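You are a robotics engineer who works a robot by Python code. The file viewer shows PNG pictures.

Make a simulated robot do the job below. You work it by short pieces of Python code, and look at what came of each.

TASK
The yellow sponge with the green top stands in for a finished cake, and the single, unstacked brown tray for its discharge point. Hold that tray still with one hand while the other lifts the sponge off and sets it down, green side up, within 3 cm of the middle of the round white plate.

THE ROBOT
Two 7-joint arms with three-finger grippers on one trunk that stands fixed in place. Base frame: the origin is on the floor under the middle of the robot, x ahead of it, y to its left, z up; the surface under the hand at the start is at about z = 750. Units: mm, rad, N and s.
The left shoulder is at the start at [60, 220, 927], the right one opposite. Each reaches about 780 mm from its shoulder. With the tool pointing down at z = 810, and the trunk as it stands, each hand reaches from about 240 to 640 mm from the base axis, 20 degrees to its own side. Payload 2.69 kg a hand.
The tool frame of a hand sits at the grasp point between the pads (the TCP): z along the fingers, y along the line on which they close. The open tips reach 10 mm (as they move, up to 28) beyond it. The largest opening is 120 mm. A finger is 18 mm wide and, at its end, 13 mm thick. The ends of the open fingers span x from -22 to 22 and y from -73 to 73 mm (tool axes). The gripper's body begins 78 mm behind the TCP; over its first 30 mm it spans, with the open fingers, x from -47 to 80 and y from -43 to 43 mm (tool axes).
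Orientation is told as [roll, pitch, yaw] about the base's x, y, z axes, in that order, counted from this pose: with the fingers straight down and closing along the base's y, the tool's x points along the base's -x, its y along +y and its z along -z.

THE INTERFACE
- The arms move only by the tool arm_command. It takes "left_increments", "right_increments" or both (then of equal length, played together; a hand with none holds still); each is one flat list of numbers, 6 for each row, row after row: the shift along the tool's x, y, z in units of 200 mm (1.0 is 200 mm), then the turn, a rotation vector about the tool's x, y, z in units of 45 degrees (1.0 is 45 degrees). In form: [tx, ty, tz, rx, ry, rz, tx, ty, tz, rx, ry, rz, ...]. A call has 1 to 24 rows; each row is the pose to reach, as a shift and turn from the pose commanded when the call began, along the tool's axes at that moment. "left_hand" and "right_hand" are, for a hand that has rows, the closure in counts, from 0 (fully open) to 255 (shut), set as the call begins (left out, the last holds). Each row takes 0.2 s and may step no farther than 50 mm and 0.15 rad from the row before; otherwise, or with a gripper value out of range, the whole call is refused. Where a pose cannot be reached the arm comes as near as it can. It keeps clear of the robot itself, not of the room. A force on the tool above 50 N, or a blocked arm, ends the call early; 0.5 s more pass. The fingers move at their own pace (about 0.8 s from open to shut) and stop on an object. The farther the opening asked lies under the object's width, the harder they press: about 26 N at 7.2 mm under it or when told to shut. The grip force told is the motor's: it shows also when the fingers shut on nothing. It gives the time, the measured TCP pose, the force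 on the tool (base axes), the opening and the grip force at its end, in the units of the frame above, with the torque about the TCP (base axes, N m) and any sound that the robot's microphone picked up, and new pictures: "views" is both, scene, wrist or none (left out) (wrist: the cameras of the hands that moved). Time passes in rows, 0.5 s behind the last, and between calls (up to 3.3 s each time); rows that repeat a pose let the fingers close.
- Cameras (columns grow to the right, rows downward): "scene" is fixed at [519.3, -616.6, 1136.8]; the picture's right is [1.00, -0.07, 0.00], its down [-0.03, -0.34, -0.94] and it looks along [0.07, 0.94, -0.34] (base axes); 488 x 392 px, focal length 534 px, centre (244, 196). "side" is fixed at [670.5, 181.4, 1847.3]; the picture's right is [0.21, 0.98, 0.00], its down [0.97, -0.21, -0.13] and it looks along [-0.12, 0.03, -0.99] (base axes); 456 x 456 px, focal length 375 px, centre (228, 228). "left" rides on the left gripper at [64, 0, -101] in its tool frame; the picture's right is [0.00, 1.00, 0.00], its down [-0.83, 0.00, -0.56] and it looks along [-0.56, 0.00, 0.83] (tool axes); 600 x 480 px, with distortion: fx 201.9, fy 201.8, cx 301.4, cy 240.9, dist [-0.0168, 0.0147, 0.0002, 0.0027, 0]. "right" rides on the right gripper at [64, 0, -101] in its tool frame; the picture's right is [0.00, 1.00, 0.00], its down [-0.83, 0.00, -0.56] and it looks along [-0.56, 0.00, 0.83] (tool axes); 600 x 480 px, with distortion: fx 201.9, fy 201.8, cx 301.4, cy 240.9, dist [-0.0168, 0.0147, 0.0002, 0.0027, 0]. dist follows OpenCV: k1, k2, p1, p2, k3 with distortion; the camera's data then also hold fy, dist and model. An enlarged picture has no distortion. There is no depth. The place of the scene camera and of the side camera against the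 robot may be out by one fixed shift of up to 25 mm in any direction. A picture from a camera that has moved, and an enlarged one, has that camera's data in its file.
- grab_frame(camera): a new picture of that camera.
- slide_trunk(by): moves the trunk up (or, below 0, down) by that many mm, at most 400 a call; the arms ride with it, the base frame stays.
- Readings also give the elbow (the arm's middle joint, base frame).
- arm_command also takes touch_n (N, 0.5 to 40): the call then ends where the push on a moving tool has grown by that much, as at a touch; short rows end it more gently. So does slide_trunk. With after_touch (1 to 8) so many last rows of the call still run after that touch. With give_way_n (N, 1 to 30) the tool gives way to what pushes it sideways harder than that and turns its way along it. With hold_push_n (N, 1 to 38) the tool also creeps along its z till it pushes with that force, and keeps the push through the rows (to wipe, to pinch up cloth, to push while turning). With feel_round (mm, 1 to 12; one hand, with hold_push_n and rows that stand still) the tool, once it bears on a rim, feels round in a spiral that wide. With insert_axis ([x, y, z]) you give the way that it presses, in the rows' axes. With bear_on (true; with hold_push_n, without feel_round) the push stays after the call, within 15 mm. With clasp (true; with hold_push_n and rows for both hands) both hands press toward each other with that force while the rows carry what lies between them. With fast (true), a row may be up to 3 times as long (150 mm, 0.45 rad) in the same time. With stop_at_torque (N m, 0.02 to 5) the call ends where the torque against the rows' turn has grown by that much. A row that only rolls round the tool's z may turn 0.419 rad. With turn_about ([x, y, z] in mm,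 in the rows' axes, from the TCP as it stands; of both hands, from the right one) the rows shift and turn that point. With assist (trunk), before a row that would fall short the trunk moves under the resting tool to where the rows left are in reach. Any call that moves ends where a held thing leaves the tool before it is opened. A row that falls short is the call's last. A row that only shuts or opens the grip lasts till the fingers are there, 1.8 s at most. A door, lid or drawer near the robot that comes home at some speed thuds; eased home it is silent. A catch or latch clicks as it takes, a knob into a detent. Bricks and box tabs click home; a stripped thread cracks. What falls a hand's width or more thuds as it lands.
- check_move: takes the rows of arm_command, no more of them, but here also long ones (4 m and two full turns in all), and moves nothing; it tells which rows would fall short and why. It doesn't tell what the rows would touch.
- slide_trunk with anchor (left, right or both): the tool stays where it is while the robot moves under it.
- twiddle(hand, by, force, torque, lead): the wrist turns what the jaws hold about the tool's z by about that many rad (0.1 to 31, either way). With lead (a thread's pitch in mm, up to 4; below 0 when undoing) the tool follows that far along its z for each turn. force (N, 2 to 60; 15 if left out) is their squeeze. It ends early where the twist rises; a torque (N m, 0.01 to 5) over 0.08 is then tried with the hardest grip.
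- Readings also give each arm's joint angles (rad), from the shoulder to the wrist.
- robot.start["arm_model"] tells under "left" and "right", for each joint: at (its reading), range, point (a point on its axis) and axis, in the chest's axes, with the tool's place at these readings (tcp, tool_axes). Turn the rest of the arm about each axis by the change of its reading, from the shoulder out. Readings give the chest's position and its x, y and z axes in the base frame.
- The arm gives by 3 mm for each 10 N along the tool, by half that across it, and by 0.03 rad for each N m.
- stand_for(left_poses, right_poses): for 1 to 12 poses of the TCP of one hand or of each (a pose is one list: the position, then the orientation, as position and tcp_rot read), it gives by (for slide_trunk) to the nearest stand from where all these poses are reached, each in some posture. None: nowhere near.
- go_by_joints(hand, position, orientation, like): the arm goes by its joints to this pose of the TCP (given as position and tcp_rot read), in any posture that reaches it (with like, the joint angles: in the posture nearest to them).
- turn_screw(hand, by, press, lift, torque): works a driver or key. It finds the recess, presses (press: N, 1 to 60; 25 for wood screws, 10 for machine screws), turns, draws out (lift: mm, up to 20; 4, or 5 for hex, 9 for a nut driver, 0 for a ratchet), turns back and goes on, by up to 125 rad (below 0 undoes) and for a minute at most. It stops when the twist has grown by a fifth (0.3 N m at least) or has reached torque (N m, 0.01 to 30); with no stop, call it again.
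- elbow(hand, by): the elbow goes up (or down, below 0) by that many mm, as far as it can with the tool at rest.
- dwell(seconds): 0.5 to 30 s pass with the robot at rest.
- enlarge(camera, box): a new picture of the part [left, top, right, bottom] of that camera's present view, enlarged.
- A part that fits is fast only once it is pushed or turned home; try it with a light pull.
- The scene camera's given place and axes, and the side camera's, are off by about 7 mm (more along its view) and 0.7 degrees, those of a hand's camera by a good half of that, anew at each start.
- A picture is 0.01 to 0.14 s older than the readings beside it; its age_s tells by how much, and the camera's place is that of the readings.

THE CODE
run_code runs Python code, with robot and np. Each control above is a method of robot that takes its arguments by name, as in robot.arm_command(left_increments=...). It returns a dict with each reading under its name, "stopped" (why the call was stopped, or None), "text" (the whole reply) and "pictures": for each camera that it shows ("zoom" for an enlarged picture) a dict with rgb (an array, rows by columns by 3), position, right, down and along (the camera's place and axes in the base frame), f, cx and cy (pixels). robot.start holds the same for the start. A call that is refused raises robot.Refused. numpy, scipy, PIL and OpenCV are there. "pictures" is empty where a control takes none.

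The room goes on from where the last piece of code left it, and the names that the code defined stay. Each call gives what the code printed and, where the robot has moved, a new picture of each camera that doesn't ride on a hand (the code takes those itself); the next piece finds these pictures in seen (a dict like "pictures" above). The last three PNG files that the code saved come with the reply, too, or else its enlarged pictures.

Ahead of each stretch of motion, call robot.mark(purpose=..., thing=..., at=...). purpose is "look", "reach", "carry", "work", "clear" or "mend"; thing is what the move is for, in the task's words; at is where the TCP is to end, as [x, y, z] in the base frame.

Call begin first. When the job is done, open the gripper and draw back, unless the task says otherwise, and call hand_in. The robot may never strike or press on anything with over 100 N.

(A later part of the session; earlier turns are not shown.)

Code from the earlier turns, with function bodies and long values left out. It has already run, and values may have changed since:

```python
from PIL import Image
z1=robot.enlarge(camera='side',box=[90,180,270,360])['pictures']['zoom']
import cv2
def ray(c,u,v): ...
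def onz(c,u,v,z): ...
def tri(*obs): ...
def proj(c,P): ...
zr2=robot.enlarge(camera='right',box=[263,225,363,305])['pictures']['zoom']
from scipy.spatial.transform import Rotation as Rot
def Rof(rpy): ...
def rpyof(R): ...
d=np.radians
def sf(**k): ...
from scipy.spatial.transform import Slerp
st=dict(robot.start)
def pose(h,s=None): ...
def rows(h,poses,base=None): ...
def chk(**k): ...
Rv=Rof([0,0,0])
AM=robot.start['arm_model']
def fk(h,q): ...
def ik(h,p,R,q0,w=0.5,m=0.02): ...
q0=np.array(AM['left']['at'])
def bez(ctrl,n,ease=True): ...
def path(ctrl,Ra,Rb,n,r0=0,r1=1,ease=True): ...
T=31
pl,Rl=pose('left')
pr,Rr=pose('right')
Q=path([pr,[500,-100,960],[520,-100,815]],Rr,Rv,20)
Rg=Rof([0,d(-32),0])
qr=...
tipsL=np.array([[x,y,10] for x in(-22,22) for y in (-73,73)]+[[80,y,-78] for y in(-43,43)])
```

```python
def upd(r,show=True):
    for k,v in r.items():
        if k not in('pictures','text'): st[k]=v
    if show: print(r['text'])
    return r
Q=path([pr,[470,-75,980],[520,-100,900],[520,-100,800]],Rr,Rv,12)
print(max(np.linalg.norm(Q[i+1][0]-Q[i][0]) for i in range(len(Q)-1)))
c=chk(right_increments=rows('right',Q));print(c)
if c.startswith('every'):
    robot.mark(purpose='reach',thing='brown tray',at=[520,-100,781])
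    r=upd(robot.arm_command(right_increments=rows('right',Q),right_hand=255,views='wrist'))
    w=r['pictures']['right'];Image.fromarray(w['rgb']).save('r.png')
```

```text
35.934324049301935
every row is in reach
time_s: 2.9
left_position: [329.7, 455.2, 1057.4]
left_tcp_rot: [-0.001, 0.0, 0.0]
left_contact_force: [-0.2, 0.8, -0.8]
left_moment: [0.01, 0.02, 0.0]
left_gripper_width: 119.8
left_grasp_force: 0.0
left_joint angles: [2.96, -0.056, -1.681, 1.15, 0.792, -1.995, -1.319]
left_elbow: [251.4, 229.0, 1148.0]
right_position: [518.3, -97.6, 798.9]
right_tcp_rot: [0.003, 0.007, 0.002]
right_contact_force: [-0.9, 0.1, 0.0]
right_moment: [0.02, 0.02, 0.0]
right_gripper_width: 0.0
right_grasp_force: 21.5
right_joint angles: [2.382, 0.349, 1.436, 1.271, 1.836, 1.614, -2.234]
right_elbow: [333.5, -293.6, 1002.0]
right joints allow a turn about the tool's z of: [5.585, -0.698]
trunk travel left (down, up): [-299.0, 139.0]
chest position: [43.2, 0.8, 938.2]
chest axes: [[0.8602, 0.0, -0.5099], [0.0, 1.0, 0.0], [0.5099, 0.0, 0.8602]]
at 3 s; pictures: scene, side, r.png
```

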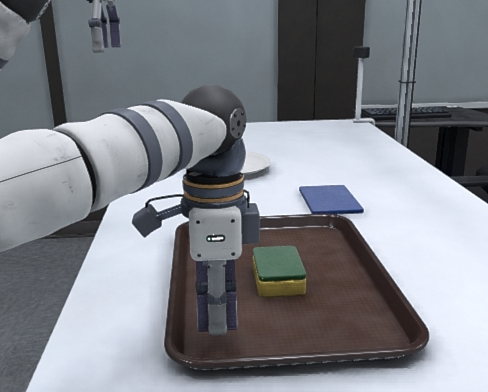

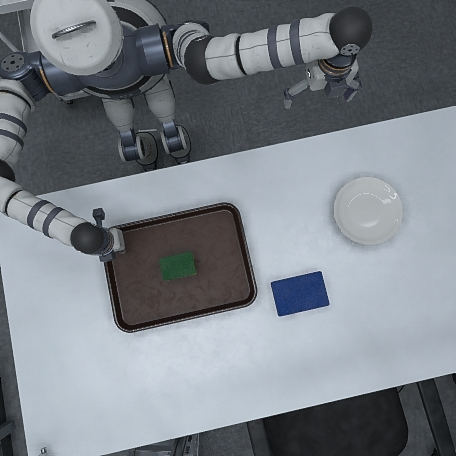

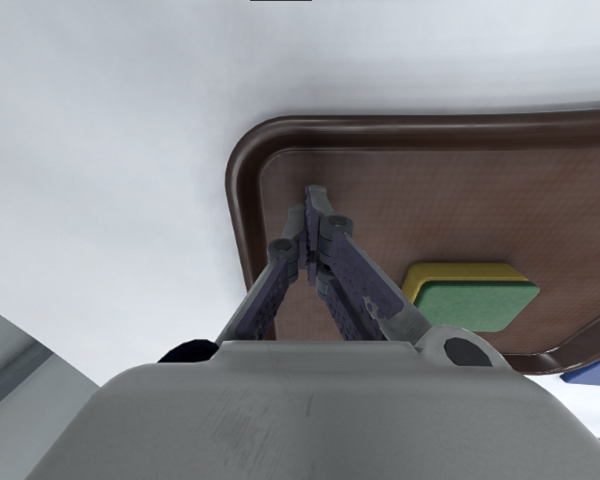

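```python
sc=seen['scene']
for px in [(132,224),(146,238),(217,333),(198,331),(238,331)]:
    o,dd=ray(sc,*px);print(px,o+dd*(-97.6-o[1])/dd[1]-pose('right')[0])
robot.mark(purpose='work',thing='brown tray',at=[519,-98,780])
p,R=pose('right')
Q=[(p+[0,0,-z],R) for z in (4,8,11,13,13,13,13,13)]
r=upd(robot.arm_command(right_increments=rows('right',Q),hold_push_n=10,bear_on=True,views='wrist'))
w=r['pictures']['right'];Image.fromarray(w['rgb']).save('r.png')
zr3=robot.enlarge(camera='right',box=[380,230,560,374])['pictures']['zoom'];Image.fromarray(zr3['rgb']).save('zr3.png')
```

```text
(132, 224) [-77.3  -0.  119.7]
(146, 238) [-63.9  -0.  103.3]
(217, 333) [  8.7  -0.  -18. ]
(198, 331) [-12.8  -0.  -14.3]
(238, 331) [ 32.7  -0.  -16.6]
time_s: 4.7
left_position: [329.2, 455.2, 1057.5]
left_tcp_rot: [-0.001, -0.002, 0.0]
left_contact_force: [-1.1, 0.0, 0.5]
left_mean force: [-0.09, 0.15, -0.29]
left_moment: [-0.03, 0.0, 0.01]
left_gripper_width: 119.8
left_grasp_force: 0.1
left_joint angles: [2.96, -0.056, -1.681, 1.15, 0.792, -1.995, -1.319]
left_elbow: [251.4, 229.0, 1148.0]
right_position: [518.8, -99.0, 777.7]
right_tcp_rot: [0.004, 0.002, 0.002]
right_contact_force: [0.6, -0.7, 10.3]
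right_mean force: [-0.29, -1.54, 12.55]
right_still pressing with: 10
right_moment: [-0.01, -0.05, 0.01]
right_gripper_width: 0.0
right_grasp_force: 19.2
right_joint angles: [2.351, 0.361, 1.421, 1.3, 1.812, 1.571, -2.222]
right_elbow: [335.9, -295.5, 991.9]
right joints allow a turn about the tool's z of: [5.585, -0.698]
trunk travel left (down, up): [-299.0, 139.0]
chest position: [42.7, 0.8, 938.2]
chest axes: [[0.8605, 0.0, -0.5094], [0.0, 1.0, 0.0], [0.5094, 0.0, 0.8605]]
at 5 s; pictures: scene, side, r.png, zr3.png
```

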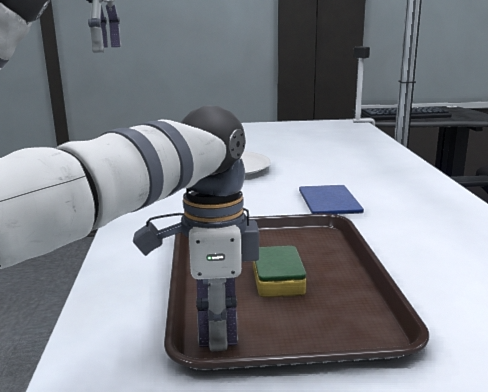

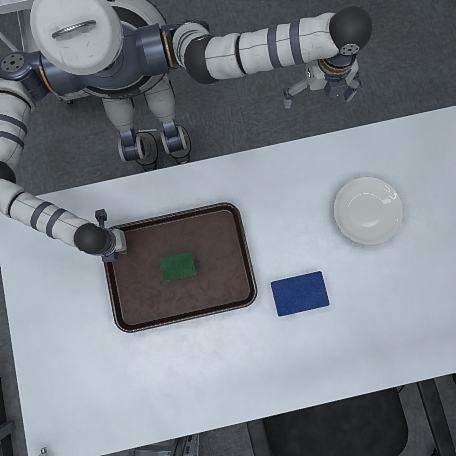

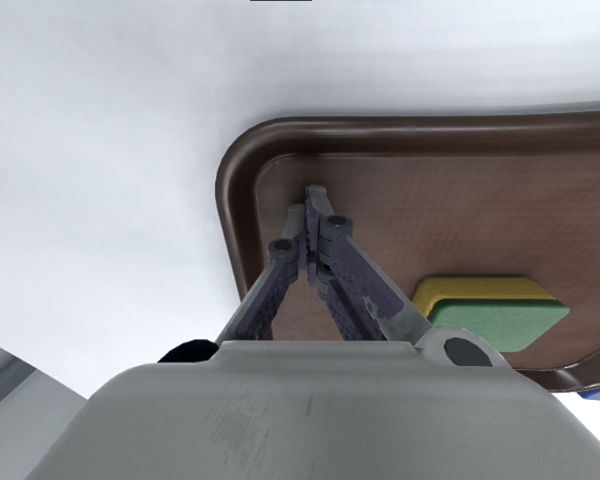

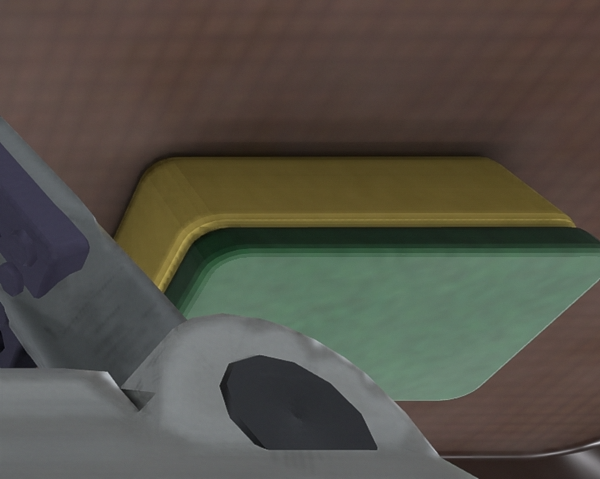

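```python
for z in (780,783,786,789): print(z,onz(zr3,400,250,z),onz(zr3,430,400,z),onz(zr3,540,334,z),onz(zr3,195,290,z))
print('bottom edge',onz(zr3,330,156,753),onz(zr2,300,162,753))
T=30;Rg=Rof([0,d(-T),0]);hov=[590,58,912]
q,e=ik('left',hov,Rg,[2.9,0.1,0.6,1.4,-1.0,-0.85,1.1],m=0.06)
L=[fk('left',q0+(q-q0)*u) for u in np.linspace(0,1,31)]
low=min((a+tipsL@b.T)[:,2].min() for a,b,_ in L);print(np.round(q,2).tolist(),e,low)
assert low>790
robot.mark(purpose='reach',thing='yellow sponge with the green top',at=[606,53,782])
try:
    r=upd(robot.go_by_joints(hand='left',position=hov,orientation=[0,float(d(-T)),0],like=[float(x) for x in q]))
    wl=robot.grab_frame(camera='left')['pictures']['left'];Image.fromarray(wl['rgb']).save('l.png')
    u,v=proj(wl,[609,53,780]);
    zl3=robot.enlarge(camera='left',box=[int(u-90),int(v-72),int(u+90),int(v+72)])['pictures']['zoom'];Image.fromarray(zl3['rgb']).save('zl3.png')
except robot.Refused as e: print('REF',e)
```

```text
780 [583.6  53.2 780. ] [649.9  98.3 780. ] [617.3 108.6 780. ] [598.7  10.7 780. ]
783 [579.9  48.7 783. ] [644.2  92.4 783. ] [612.6 102.5 783. ] [594.5   7.4 783. ]
786 [576.1  44.2 786. ] [638.5  86.6 786. ] [607.8  96.4 786. ] [590.3   4.1 786. ]
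789 [572.4  39.7 789. ] [632.8  80.7 789. ] [603.1  90.2 789. ] [586.1   0.9 789. ]
bottom edge [579.5  54.4 753. ] [578.7  55.3 753. ]
[2.91, 0.12, 0.87, 1.28, -1.05, -1.05, 0.92] 0.0006569844120203179 795.539542586806
time_s: 9.2
left_position: [590.9, 57.7, 911.0]
left_tcp_rot: [-0.004, -0.523, 0.002]
left_contact_force: [-1.1, -0.3, -0.1]
left_moment: [0.0, -0.03, 0.01]
left_gripper_width: 119.8
left_grasp_force: 0.1
left_joint angles: [2.902, 0.131, 0.883, 1.283, -1.066, -1.063, 0.923]
left_elbow: [278.1, 234.8, 1120.9]
right_position: [518.8, -98.9, 777.7]
right_tcp_rot: [0.004, 0.002, 0.002]
right_contact_force: [-0.4, -1.3, 9.1]
right_still pressing with: 10
right_moment: [-0.02, -0.05, 0.02]
right_gripper_width: 0.0
right_grasp_force: 20.3
right_joint angles: [2.353, 0.361, 1.421, 1.3, 1.812, 1.573, -2.222]
right_elbow: [335.9, -295.5, 991.9]
trunk travel left (down, up): [-299.0, 139.0]
chest position: [43.3, 0.5, 936.8]
chest axes: [[0.8599, 0.0, -0.5105], [0.0, 1.0, 0.0], [0.5105, 0.0, 0.8599]]
at 9 s; pictures: scene, side, l.png, zl3.png
```

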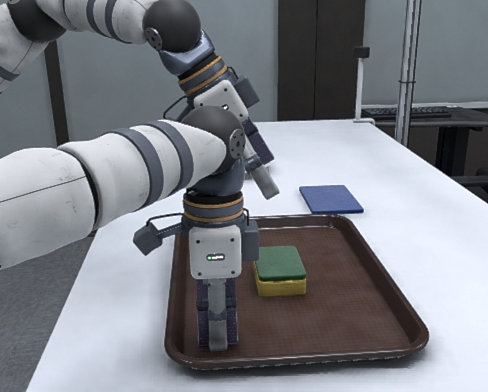

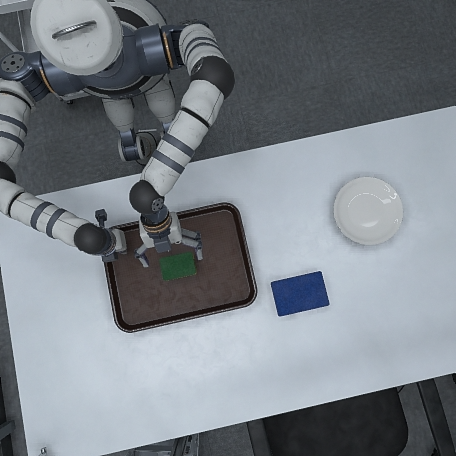

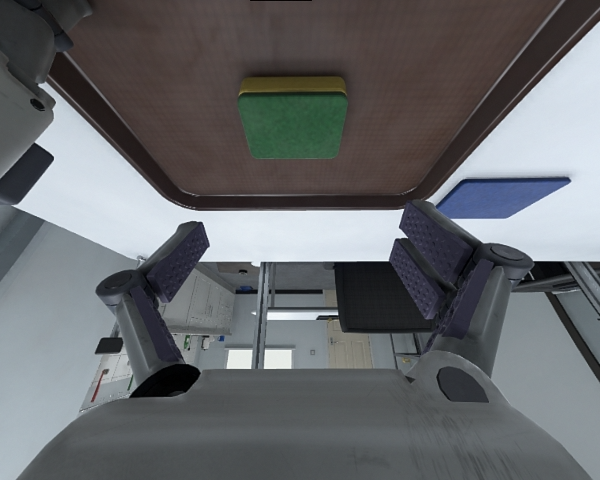

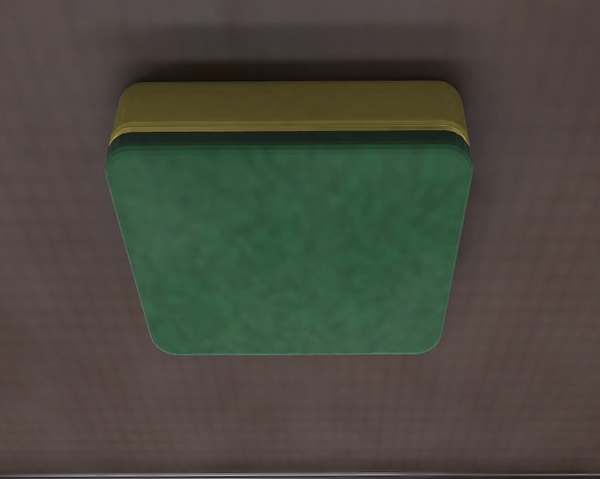

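```python
for z in (782,785,788): print(z,[onz(zl3,*p,z) for p in [(290,150),(295,354),(125,255),(457,255),(108,180),(147,335),(470,180),(442,335)]])
print('bottom',onz(zl3,290,81,753),onz(zl3,290,81,751))
# finger inner faces in tool axes
pL,RL=pose('left')
for px in [(203,222),(209,246),(407,201),(389,260)]:
    o,dd=ray(wl,*px);o=RL.T@(o-pL);dd=RL.T@dd;print(px,o+dd*(10-o[2])/dd[2])
G=np.array([605,52,781.]);Rp=Rof([0,d(-T),d(36)])
P=[(G,Rg),(G+[0,0,60],Rg),([630,330,860],Rof([0,d(-T),d(16)])),([573,612,835],Rp),([570,614,780],Rp)]
print(chk(left_increments=rows('left',P)))
```

```text
782 [array([583.4,  50.7, 782. ]), array([648.4,  49.6, 782. ]), array([612. ,   0.6, 782. ]), array([612.3,  98.9, 782. ]), array([590.7,   1.7, 782. ]), array([640.4,   0.4, 782. ]), array([591. ,  98.5, 782. ]), array([640.7,  99. , 782. ])]
785 [array([581.8,  50.8, 785. ]), array([645.7,  49.7, 785. ]), array([609.9,   1.5, 785. ]), array([610.2,  98.2, 785. ]), array([589. ,   2.6, 785. ]), array([637.8,   1.4, 785. ]), array([589.3,  97.9, 785. ]), array([638.2,  98.4, 785. ])]
788 [array([580.2,  50.9, 788. ]), array([643.1,  49.9, 788. ]), array([607.8,   2.4, 788. ]), array([608.2,  97.6, 788. ]), array([587.2,   3.5, 788. ]), array([635.3,   2.3, 788. ]), array([587.5,  97.2, 788. ]), array([635.6,  97.7, 788. ])]
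bottom [581.5  50.2 753. ] [582.4  50.1 751. ]
(203, 222) [  3.4 -62.4  10. ]
(209, 246) [-15.3 -63.4  10. ]
(407, 201) [16.9 63.6 10. ]
(389, 260) [-28.4  63.6  10. ]
every row is in reach
at 9 s; pictures: scene, side
```

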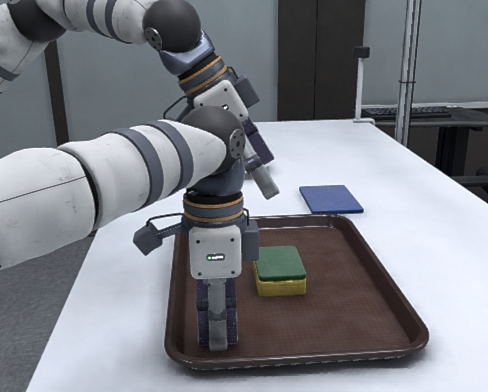

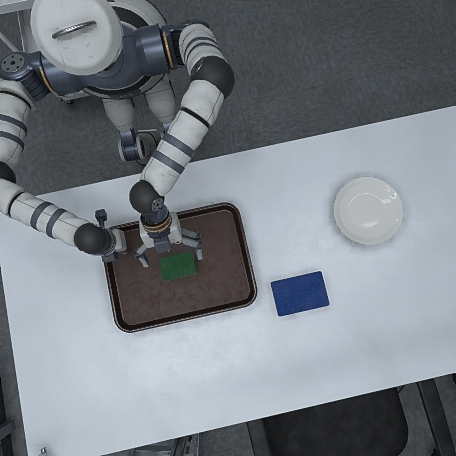

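```python
G=np.array([608,51,783.])
pL,RL=pose('left')
P=path([pL,[604,51,850],G],RL,Rg,8)
r=upd(robot.arm_command(left_increments=rows('left',P),left_hand=0,views='wrist'))
wl2=r['pictures']['left'];Image.fromarray(wl2['rgb']).save('l.png')
zs=robot.enlarge(camera='scene',box=[220,200,350,305])['pictures']['zoom'];Image.fromarray(zs['rgb']).save('zs.png')
wr=robot.grab_frame(camera='right')['pictures']['right'];Image.fromarray(wr['rgb']).save('r.png')
```

```text
time_s: 11.8
left_position: [605.1, 50.1, 784.7]
left_tcp_rot: [0.01, -0.525, -0.006]
left_contact_force: [0.5, -0.4, -0.7]
left_moment: [0.02, -0.02, 0.03]
left_gripper_width: 119.8
left_grasp_force: 0.0
left_joint angles: [2.69, 0.086, 0.792, 1.367, -1.302, -0.841, 1.148]
left_elbow: [317.1, 222.4, 1072.9]
right_position: [518.8, -98.8, 777.7]
right_tcp_rot: [0.004, 0.002, 0.002]
right_contact_force: [0.6, -0.9, 9.8]
right_still pressing with: 10
right_moment: [-0.04, -0.03, 0.01]
right_gripper_width: 0.0
right_grasp_force: 20.1
right_joint angles: [2.351, 0.361, 1.421, 1.3, 1.812, 1.571, -2.222]
right_elbow: [336.8, -295.5, 988.3]
left joints allow a turn about the tool's z of: [4.189, -2.618]
trunk travel left (down, up): [-299.0, 139.0]
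chest position: [43.1, 0.1, 937.4]
chest axes: [[0.8607, 0.0, -0.5091], [0.0, 1.0, 0.0], [0.5091, 0.0, 0.8607]]
at 12 s; pictures: scene, side, l.png, zs.png, r.png
```

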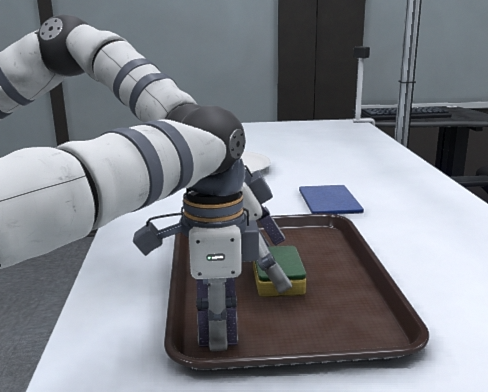

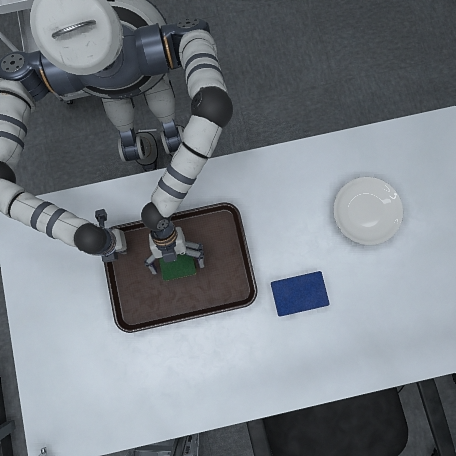

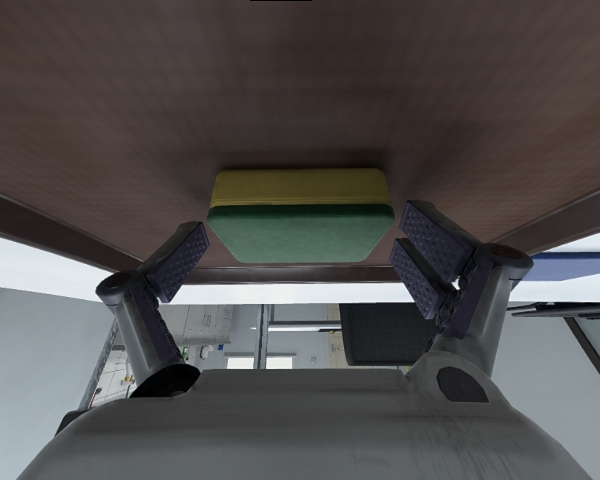

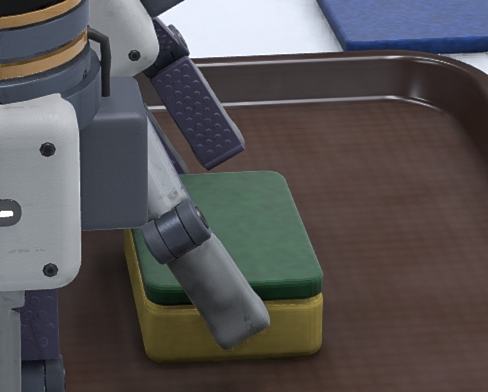

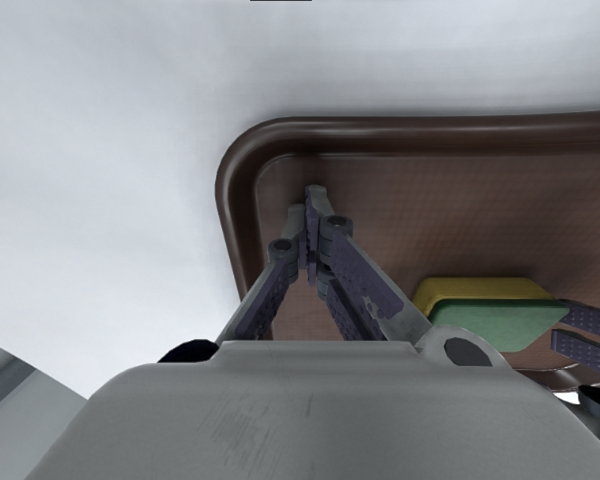

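```python
pL,RL=pose('left')
P=[(pL+[1,0,-2.2],RL)]*4
r=upd(robot.arm_command(left_increments=rows('left',P),left_hand=66,views='wrist'))
wl3=r['pictures']['left'];Image.fromarray(wl3['rgb']).save('l.png')
zs=robot.enlarge(camera='scene',box=[220,200,350,305])['pictures']['zoom'];Image.fromarray(zs['rgb']).save('zs.png')
zq=robot.enlarge(camera='right',box=[400,230,600,390])['pictures']['zoom'];Image.fromarray(zq['rgb']).save('r.png')
```

```text
time_s: 12.7
left_position: [607.3, 51.1, 783.3]
left_tcp_rot: [0.008, -0.525, -0.006]
left_contact_force: [-0.1, 0.6, 1.8]
left_mean force: [-0.04, -0.08, 1.25]
left_moment: [-0.01, -0.03, -0.01]
left_gripper_width: 89.9
left_grasp_force: 2.7
left_joint angles: [2.686, 0.086, 0.791, 1.361, -1.302, -0.84, 1.145]
left_elbow: [313.8, 225.6, 1070.9]
right_position: [518.8, -98.8, 777.7]
right_tcp_rot: [0.004, 0.002, 0.002]
right_contact_force: [0.1, -1.2, 9.0]
right_mean force: [0.05, -1.29, 9.31]
right_still pressing with: 10
right_moment: [-0.01, -0.08, -0.02]
right_gripper_width: 0.0
right_grasp_force: 20.0
right_joint angles: [2.349, 0.361, 1.421, 1.3, 1.812, 1.571, -2.222]
right_elbow: [336.8, -295.5, 988.3]
left joints allow a turn about the tool's z of: [4.189, -2.618]
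trunk travel left (down, up): [-299.0, 139.0]
chest position: [43.0, 0.1, 937.5]
chest axes: [[0.8608, 0.0, -0.509], [0.0, 1.0, 0.0], [0.509, 0.0, 0.8608]]
at 13 s; pictures: scene, side, l.png, zs.png, r.png
```

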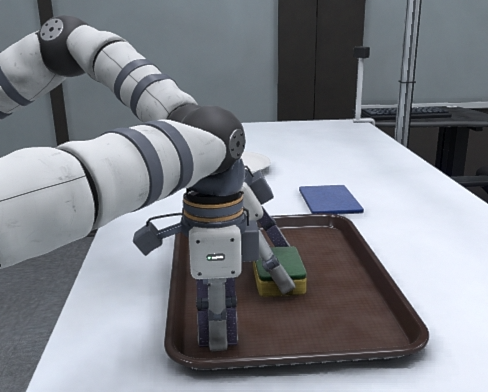

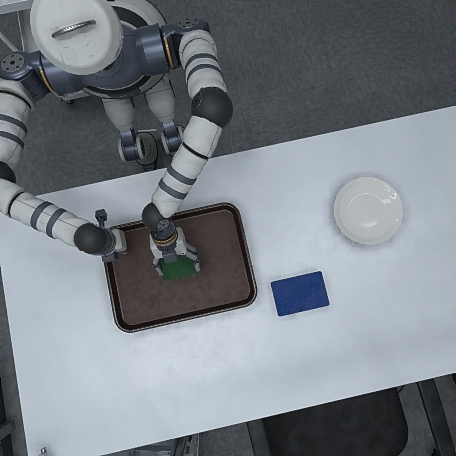

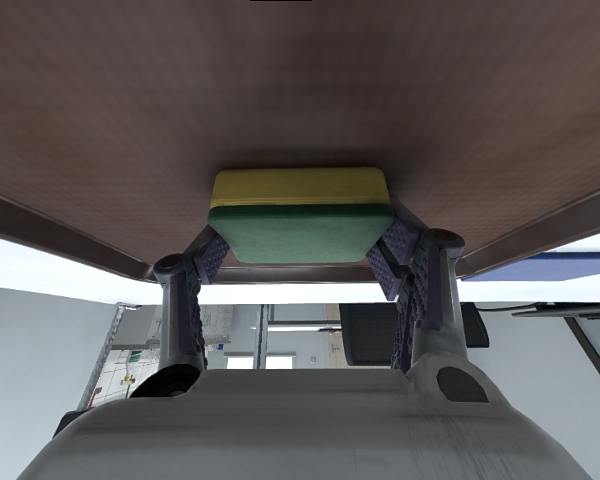

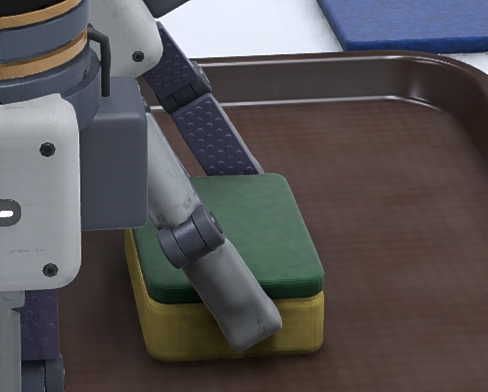

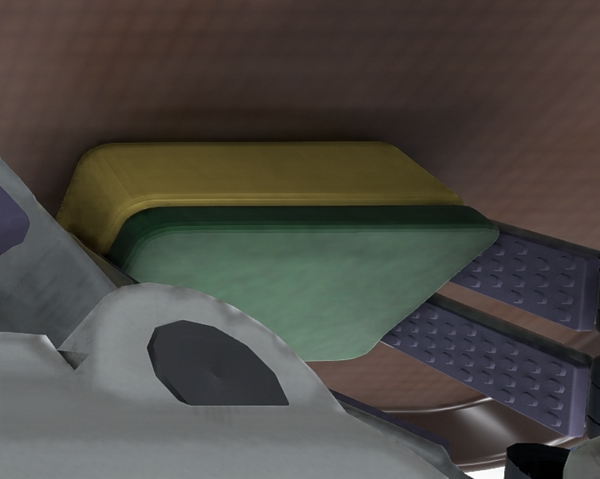

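```python
pL,RL=pose('left');Gp,GR=pL.copy(),RL.copy()
Rp=Rot.from_euler('z',d(25)).as_matrix()@RL
over=np.array([569.5,615,822.])
P=[(pL,RL)]*2+path([pL,pL+[0,0,75],[615,70,875],[640,340,850],[572,605,870],over],RL,Rp,22,r0=0.12,r1=0.92)
for p,R in P: print(p,end=' ')
print(max(np.linalg.norm(P[i+1][0]-P[i][0]) for i in range(len(P)-1)))
c=chk(left_increments=rows('left',P[2:]+[([570,616,780],Rp)]));print(c)
if c.startswith('every'):
    robot.mark(purpose='carry',thing='yellow sponge with the green top',at=[570,615,786])
    r=upd(robot.arm_command(left_increments=rows('left',P),left_hand=73,views='wrist'))
    wl4=r['pictures']['left'];Image.fromarray(wl4['rgb']).save('l.png')
    zs=robot.enlarge(camera='scene',box=[170,100,290,196])['pictures']['zoom'];Image.fromarray(zs['rgb']).save('zs.png')
    zt=robot.enlarge(camera='side',box=[320,160,420,260])['pictures']['zoom'];Image.fromarray(zt['rgb']).save('zt.png')
```

```text
[607.3  51.1 783.3] [607.3  51.1 783.3] [607.3  51.2 790.6] [607.7  52.6 805.7] [609.   61.4 826.5] [611.4  86.7 843.1] [613.2 119.9 851.4] [614.2 153.9 855.5] [614.4 188.1 857.7] [614.  222.4 858.8] [613.  256.6 859.3] [611.5 290.9 859.3] [609.5 325.1 859. ] [607.  359.3 858.4] [604.  393.4 857.5] [600.4 427.5 856.3] [596.4 461.5 854.7] [591.7 495.4 852.6] [586.5 529.2 849.7] [581.1 560.  845.8] [576.4 584.3 841. ] [572.6 601.9 834.9] [570.2 612.1 827.7] [569.5 615.  822. ] 34.28758860942962
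every row is in reach
time_s: 18.3
left_position: [569.5, 616.5, 819.1]
left_tcp_rot: [0.004, -0.521, 0.431]
left_contact_force: [0.4, 0.4, 0.0]
left_moment: [-0.02, 0.01, -0.01]
left_gripper_width: 86.3
left_grasp_force: 2.7
left_joint angles: [2.625, 0.96, 0.77, 0.707, -1.152, -1.044, 0.072]
left_elbow: [230.9, 447.7, 999.3]
right_position: [518.8, -98.7, 777.7]
right_tcp_rot: [0.004, 0.002, 0.002]
right_contact_force: [-0.4, -1.8, 8.6]
right_still pressing with: 10
right_moment: [0.01, -0.05, 0.01]
right_gripper_width: 0.0
right_grasp_force: 20.0
right_joint angles: [2.353, 0.361, 1.421, 1.302, 1.812, 1.573, -2.222]
right_elbow: [333.0, -297.4, 988.2]
left joints allow a turn about the tool's z of: [3.142, -2.967]
trunk travel left (down, up): [-299.0, 139.0]
chest position: [43.9, 0.1, 937.1]
chest axes: [[0.86, 0.0, -0.5103], [0.0, 1.0, -0.0001], [0.5103, 0.0001, 0.86]]
at 18 s; pictures: scene, side, l.png, zs.png, zt.png
```

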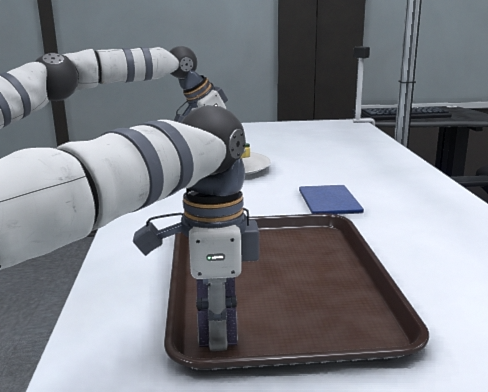

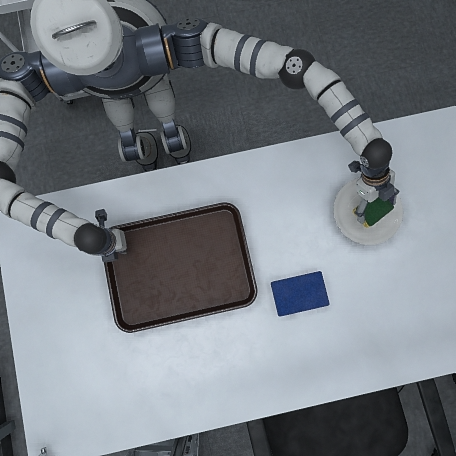

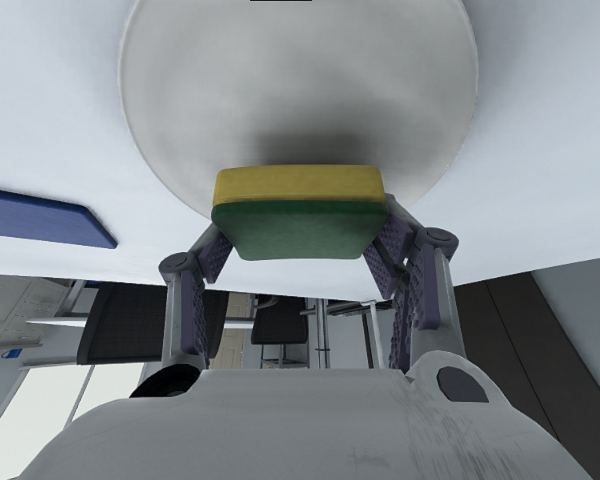

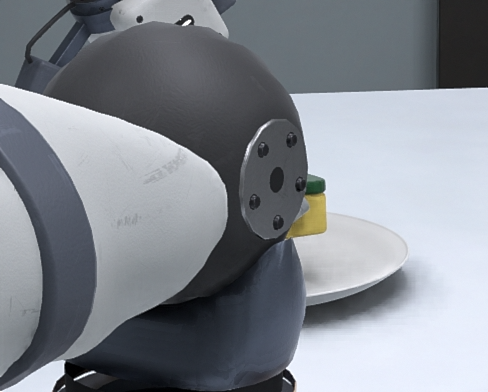

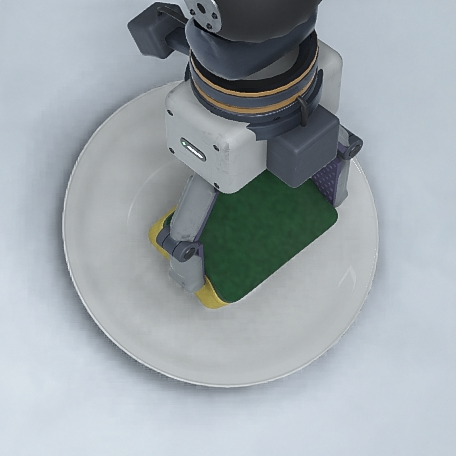

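```python
def circ(pts):
    pts=np.array(pts);A=np.c_[2*pts[:,:2],np.ones(len(pts))];s=np.linalg.lstsq(A,(pts[:,:2]**2).sum(1),rcond=None)[0]
    return s[:2],round(float(np.sqrt(s[2]+s[0]**2+s[1]**2)),1),round(float(np.std(np.linalg.norm(pts[:,:2]-s[:2],axis=1))),2)
for z in (766,770,774):
    print(z,circ([onz(wl4,*p,z) for p in [(135,2),(120,45),(117,80),(126,125),(150,168),(180,197),(208,217),(420,197),(450,168),(472,125),(479,75),(474,35),(462,2)]]))
dz=st['left_position'][2]-Gp[2]
c=np.array([onz(wl4,*p,785+dz) for p in [(210,211),(390,210),(362,260),(240,260)]]);print(c,c.mean(0))
```

```text
766 (array([579.8, 619.1]), 106.2, 0.97)
770 (array([576. , 617.4]), 102.3, 0.94)
774 (array([572.2, 615.6]), 98.4, 0.9)
[[564.5 565.2 820.8]
 [528.9 643.  820.8]
 [587.2 674.8 820.8]
 [625.  589.2 820.8]] [576.4 618.  820.8]
at 18 s; pictures: none, as the robot has not moved
```

```python
pL,RL=pose('left')
P=[(pL+[0,0,-z],RL) for z in (5,10,15,20,25,28,30.5,33,35,37,39)]
r=upd(robot.arm_command(left_increments=rows('left',P),touch_n=2.0,views='wrist'))
wl5=r['pictures']['left'];Image.fromarray(wl5['rgb']).save('l.png')
zs=robot.enlarge(camera='scene',box=[210,130,290,194])['pictures']['zoom'];Image.fromarray(zs['rgb']).save('zs.png')
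zt=robot.enlarge(camera='side',box=[320,160,420,260])['pictures']['zoom'];Image.fromarray(zt['rgb']).save('zt.png')
```

```text
time_s: 20.7
left_position: [570.1, 614.7, 787.0]
left_tcp_rot: [0.007, -0.522, 0.431]
left_contact_force: [-0.6, 0.4, 0.5]
left_moment: [0.01, -0.01, 0.01]
left_gripper_width: 86.3
left_grasp_force: 3.1
left_joint angles: [2.56, 1.005, 0.82, 0.775, -1.215, -0.981, 0.119]
left_elbow: [222.8, 455.4, 987.2]
right_position: [518.8, -98.7, 777.7]
right_tcp_rot: [0.004, 0.002, 0.002]
right_contact_force: [-0.1, -0.5, 10.2]
right_still pressing with: 10
right_moment: [-0.02, -0.02, 0.0]
right_gripper_width: 0.0
right_grasp_force: 20.2
right_joint angles: [2.351, 0.361, 1.421, 1.3, 1.812, 1.571, -2.222]
right_elbow: [334.4, -299.0, 994.1]
left joints allow a turn about the tool's z of: [3.142, -2.967]
trunk travel left (down, up): [-299.0, 138.0]
chest position: [43.4, 0.0, 936.5]
chest axes: [[0.8606, 0.0, -0.5093], [0.0, 1.0, 0.0001], [0.5093, -0.0001, 0.8606]]
stopped in row 10 (left hand): the force on the tool changed by as much as was asked; the commanded pose now lies on the row's line, as far along as the tool got
at 21 s; pictures: scene, side, l.png, zs.png, zt.png
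```

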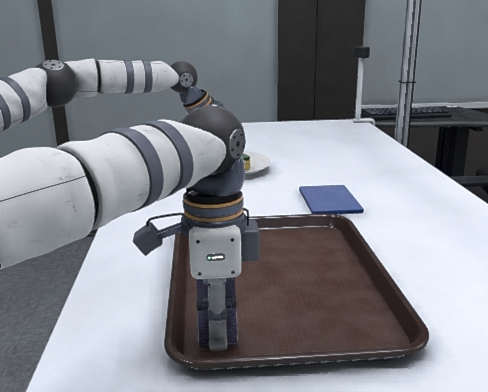

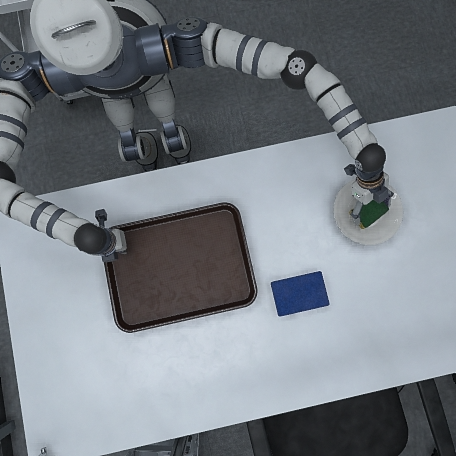

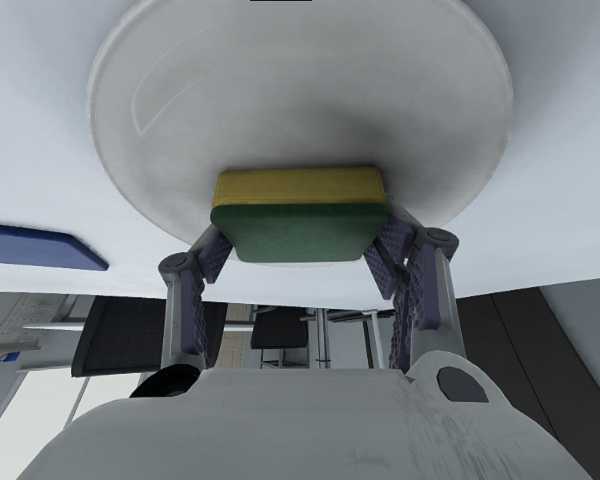

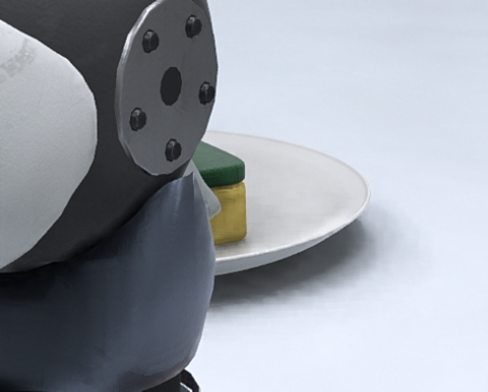

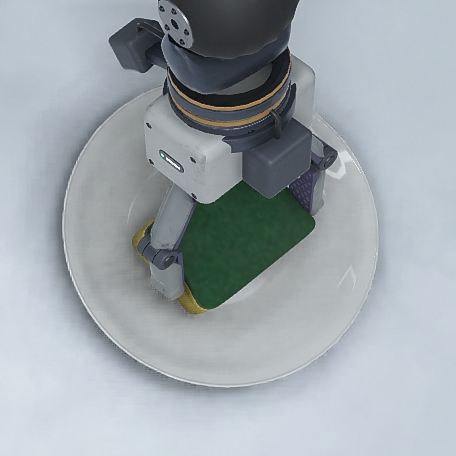

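```python
pL,RL=pose('left');pR,RR=pose('right')
endL=pL+[-65,-30,125];endR=pR+[-35,-15,125]
def plan():
    pL,RL=pose('left');pR,RR=pose('right')
    return rows('left',path([pL,pL+[-12,-5.5,70],endL],RL,RL,7)),rows('right',path([pR,pR+[0,0,85],endR],RR,RR,7))
a,b=plan();c=chk(left_increments=a,right_increments=b);print(c)
if c.startswith('every'):
    robot.mark(purpose='clear',thing='yellow sponge with the green top',at=[float(x) for x in endL])
    r=upd(robot.arm_command(left_increments=[0.]*6,left_hand=0),show=False)
    print(r['left_gripper_width'],r['left_contact_force'],r['right_contact_force'],r['stopped'])
    if r['left_gripper_width']>110 and not r['stopped']:
        a,b=plan()
        robot.mark(purpose='clear',thing='yellow sponge with the green top and brown tray',at=[float(x) for x in endL])
        r=upd(robot.arm_command(left_increments=a,right_increments=b,right_hand=0,views='wrist'))
        wl6=r['pictures']['left'];Image.fromarray(wl6['rgb']).save('l.png')
        zt=robot.enlarge(camera='side',box=[320,160,420,260])['pictures']['zoom'];Image.fromarray(zt['rgb']).save('zt.png')
        zu=robot.enlarge(camera='side',box=[90,180,270,360])['pictures']['zoom'];Image.fromarray(np.hstack([z1['rgb'],zu['rgb']])).save('zu.png')
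```

```text
every row is in reach
119.6 [-0.2, -0.7, -0.4] [-0.5, 0.0, 8.8] None
time_s: 23.6
left_position: [506.3, 585.7, 911.7]
left_tcp_rot: [0.007, -0.522, 0.432]
left_contact_force: [0.0, 0.4, -0.7]
left_moment: [-0.05, 0.03, -0.01]
left_gripper_width: 119.6
left_grasp_force: 0.0
left_joint angles: [2.897, 1.201, 1.08, 1.134, -1.604, -1.419, 0.305]
left_elbow: [162.2, 485.5, 1005.8]
right_position: [483.4, -114.7, 900.6]
right_tcp_rot: [0.002, 0.0, 0.004]
right_contact_force: [0.3, 0.9, 0.4]
right_moment: [0.01, -0.01, 0.02]
right_gripper_width: 120.0
right_grasp_force: 0.1
right_joint angles: [2.567, 0.405, 1.517, 1.316, 1.955, 1.798, -2.199]
right_elbow: [310.8, -310.2, 1049.6]
left joints allow a turn about the tool's z of: [3.316, -2.618]
right joints allow a turn about the tool's z of: [5.411, -0.873]
trunk travel left (down, up): [-299.0, 138.0]
chest position: [42.8, 0.3, 935.4]
chest axes: [[0.8602, 0.0, -0.51], [0.0, 1.0, 0.0], [0.51, 0.0, 0.8602]]
at 24 s; pictures: scene, side, l.png, zt.png, zu.png
```

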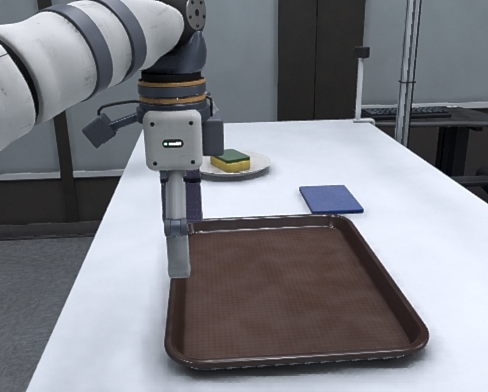

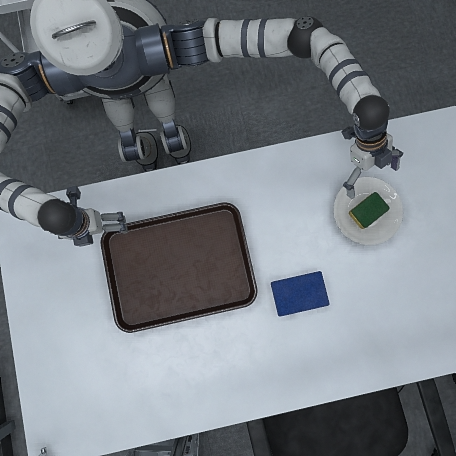

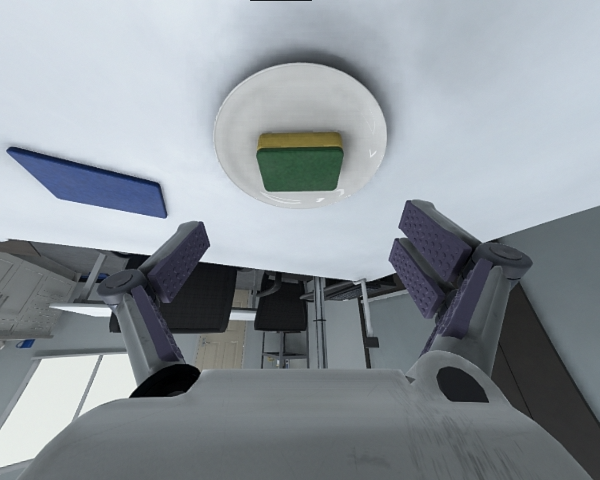

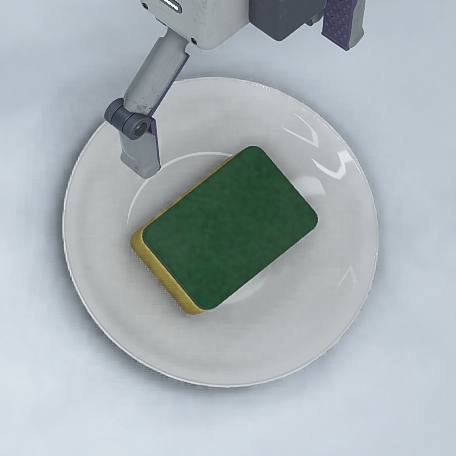

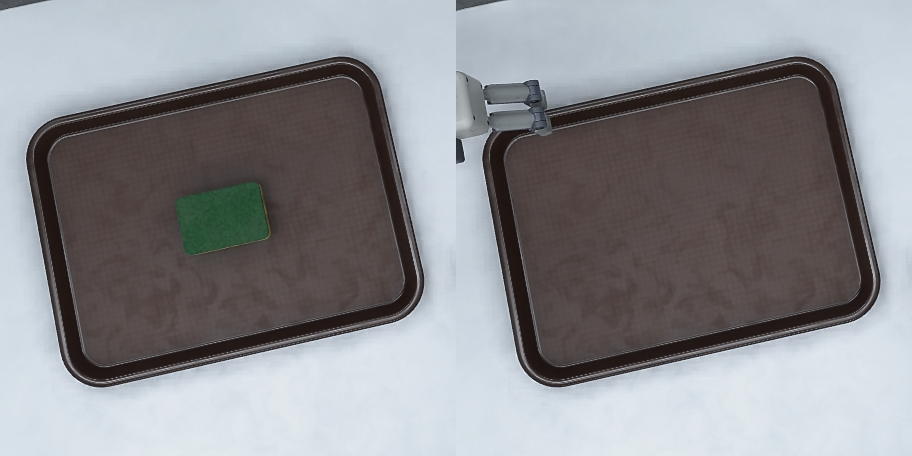

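```python
pc=circ([onz(zt,*p,771) for p in [(63,230),(379,235),(215,77),(227,386)]])[0]
s_=np.mean([onz(zt,*p,789) for p in [(140,233),(253,143),(321,220),(207,313)]],0)
print('side',pc,s_,np.linalg.norm(pc-s_[:2]))
pc=circ([onz(wl6,*p,771) for p in [(213,135),(300,63),(387,135),(300,208)]])[0]
s_=np.mean([onz(wl6,*p,789) for p in [(256,150),(345,149),(337,190),(264,191)]],0)
print('left',pc,s_,np.linalg.norm(pc-s_[:2]))
g=lambda z:cv2.cvtColor(z['rgb'],cv2.COLOR_RGB2GRAY).astype(np.float32)[280:420]
print('tray shift px',cv2.phaseCorrelate(g(z1),g(zu)))
```

```text
side [570.3 620.8] [571.6 619.7 789. ] 1.6540604716745915
left [573.3 617.2] [573.9 618.  789. ] 0.9947794857021657
tray shift px ((0.1739392081600215, -0.011883412244642955), 1.0060526574375452)
at 24 s; pictures: none, as the robot has not moved
```

Request:
hand_in()

```text
Handed in.
```

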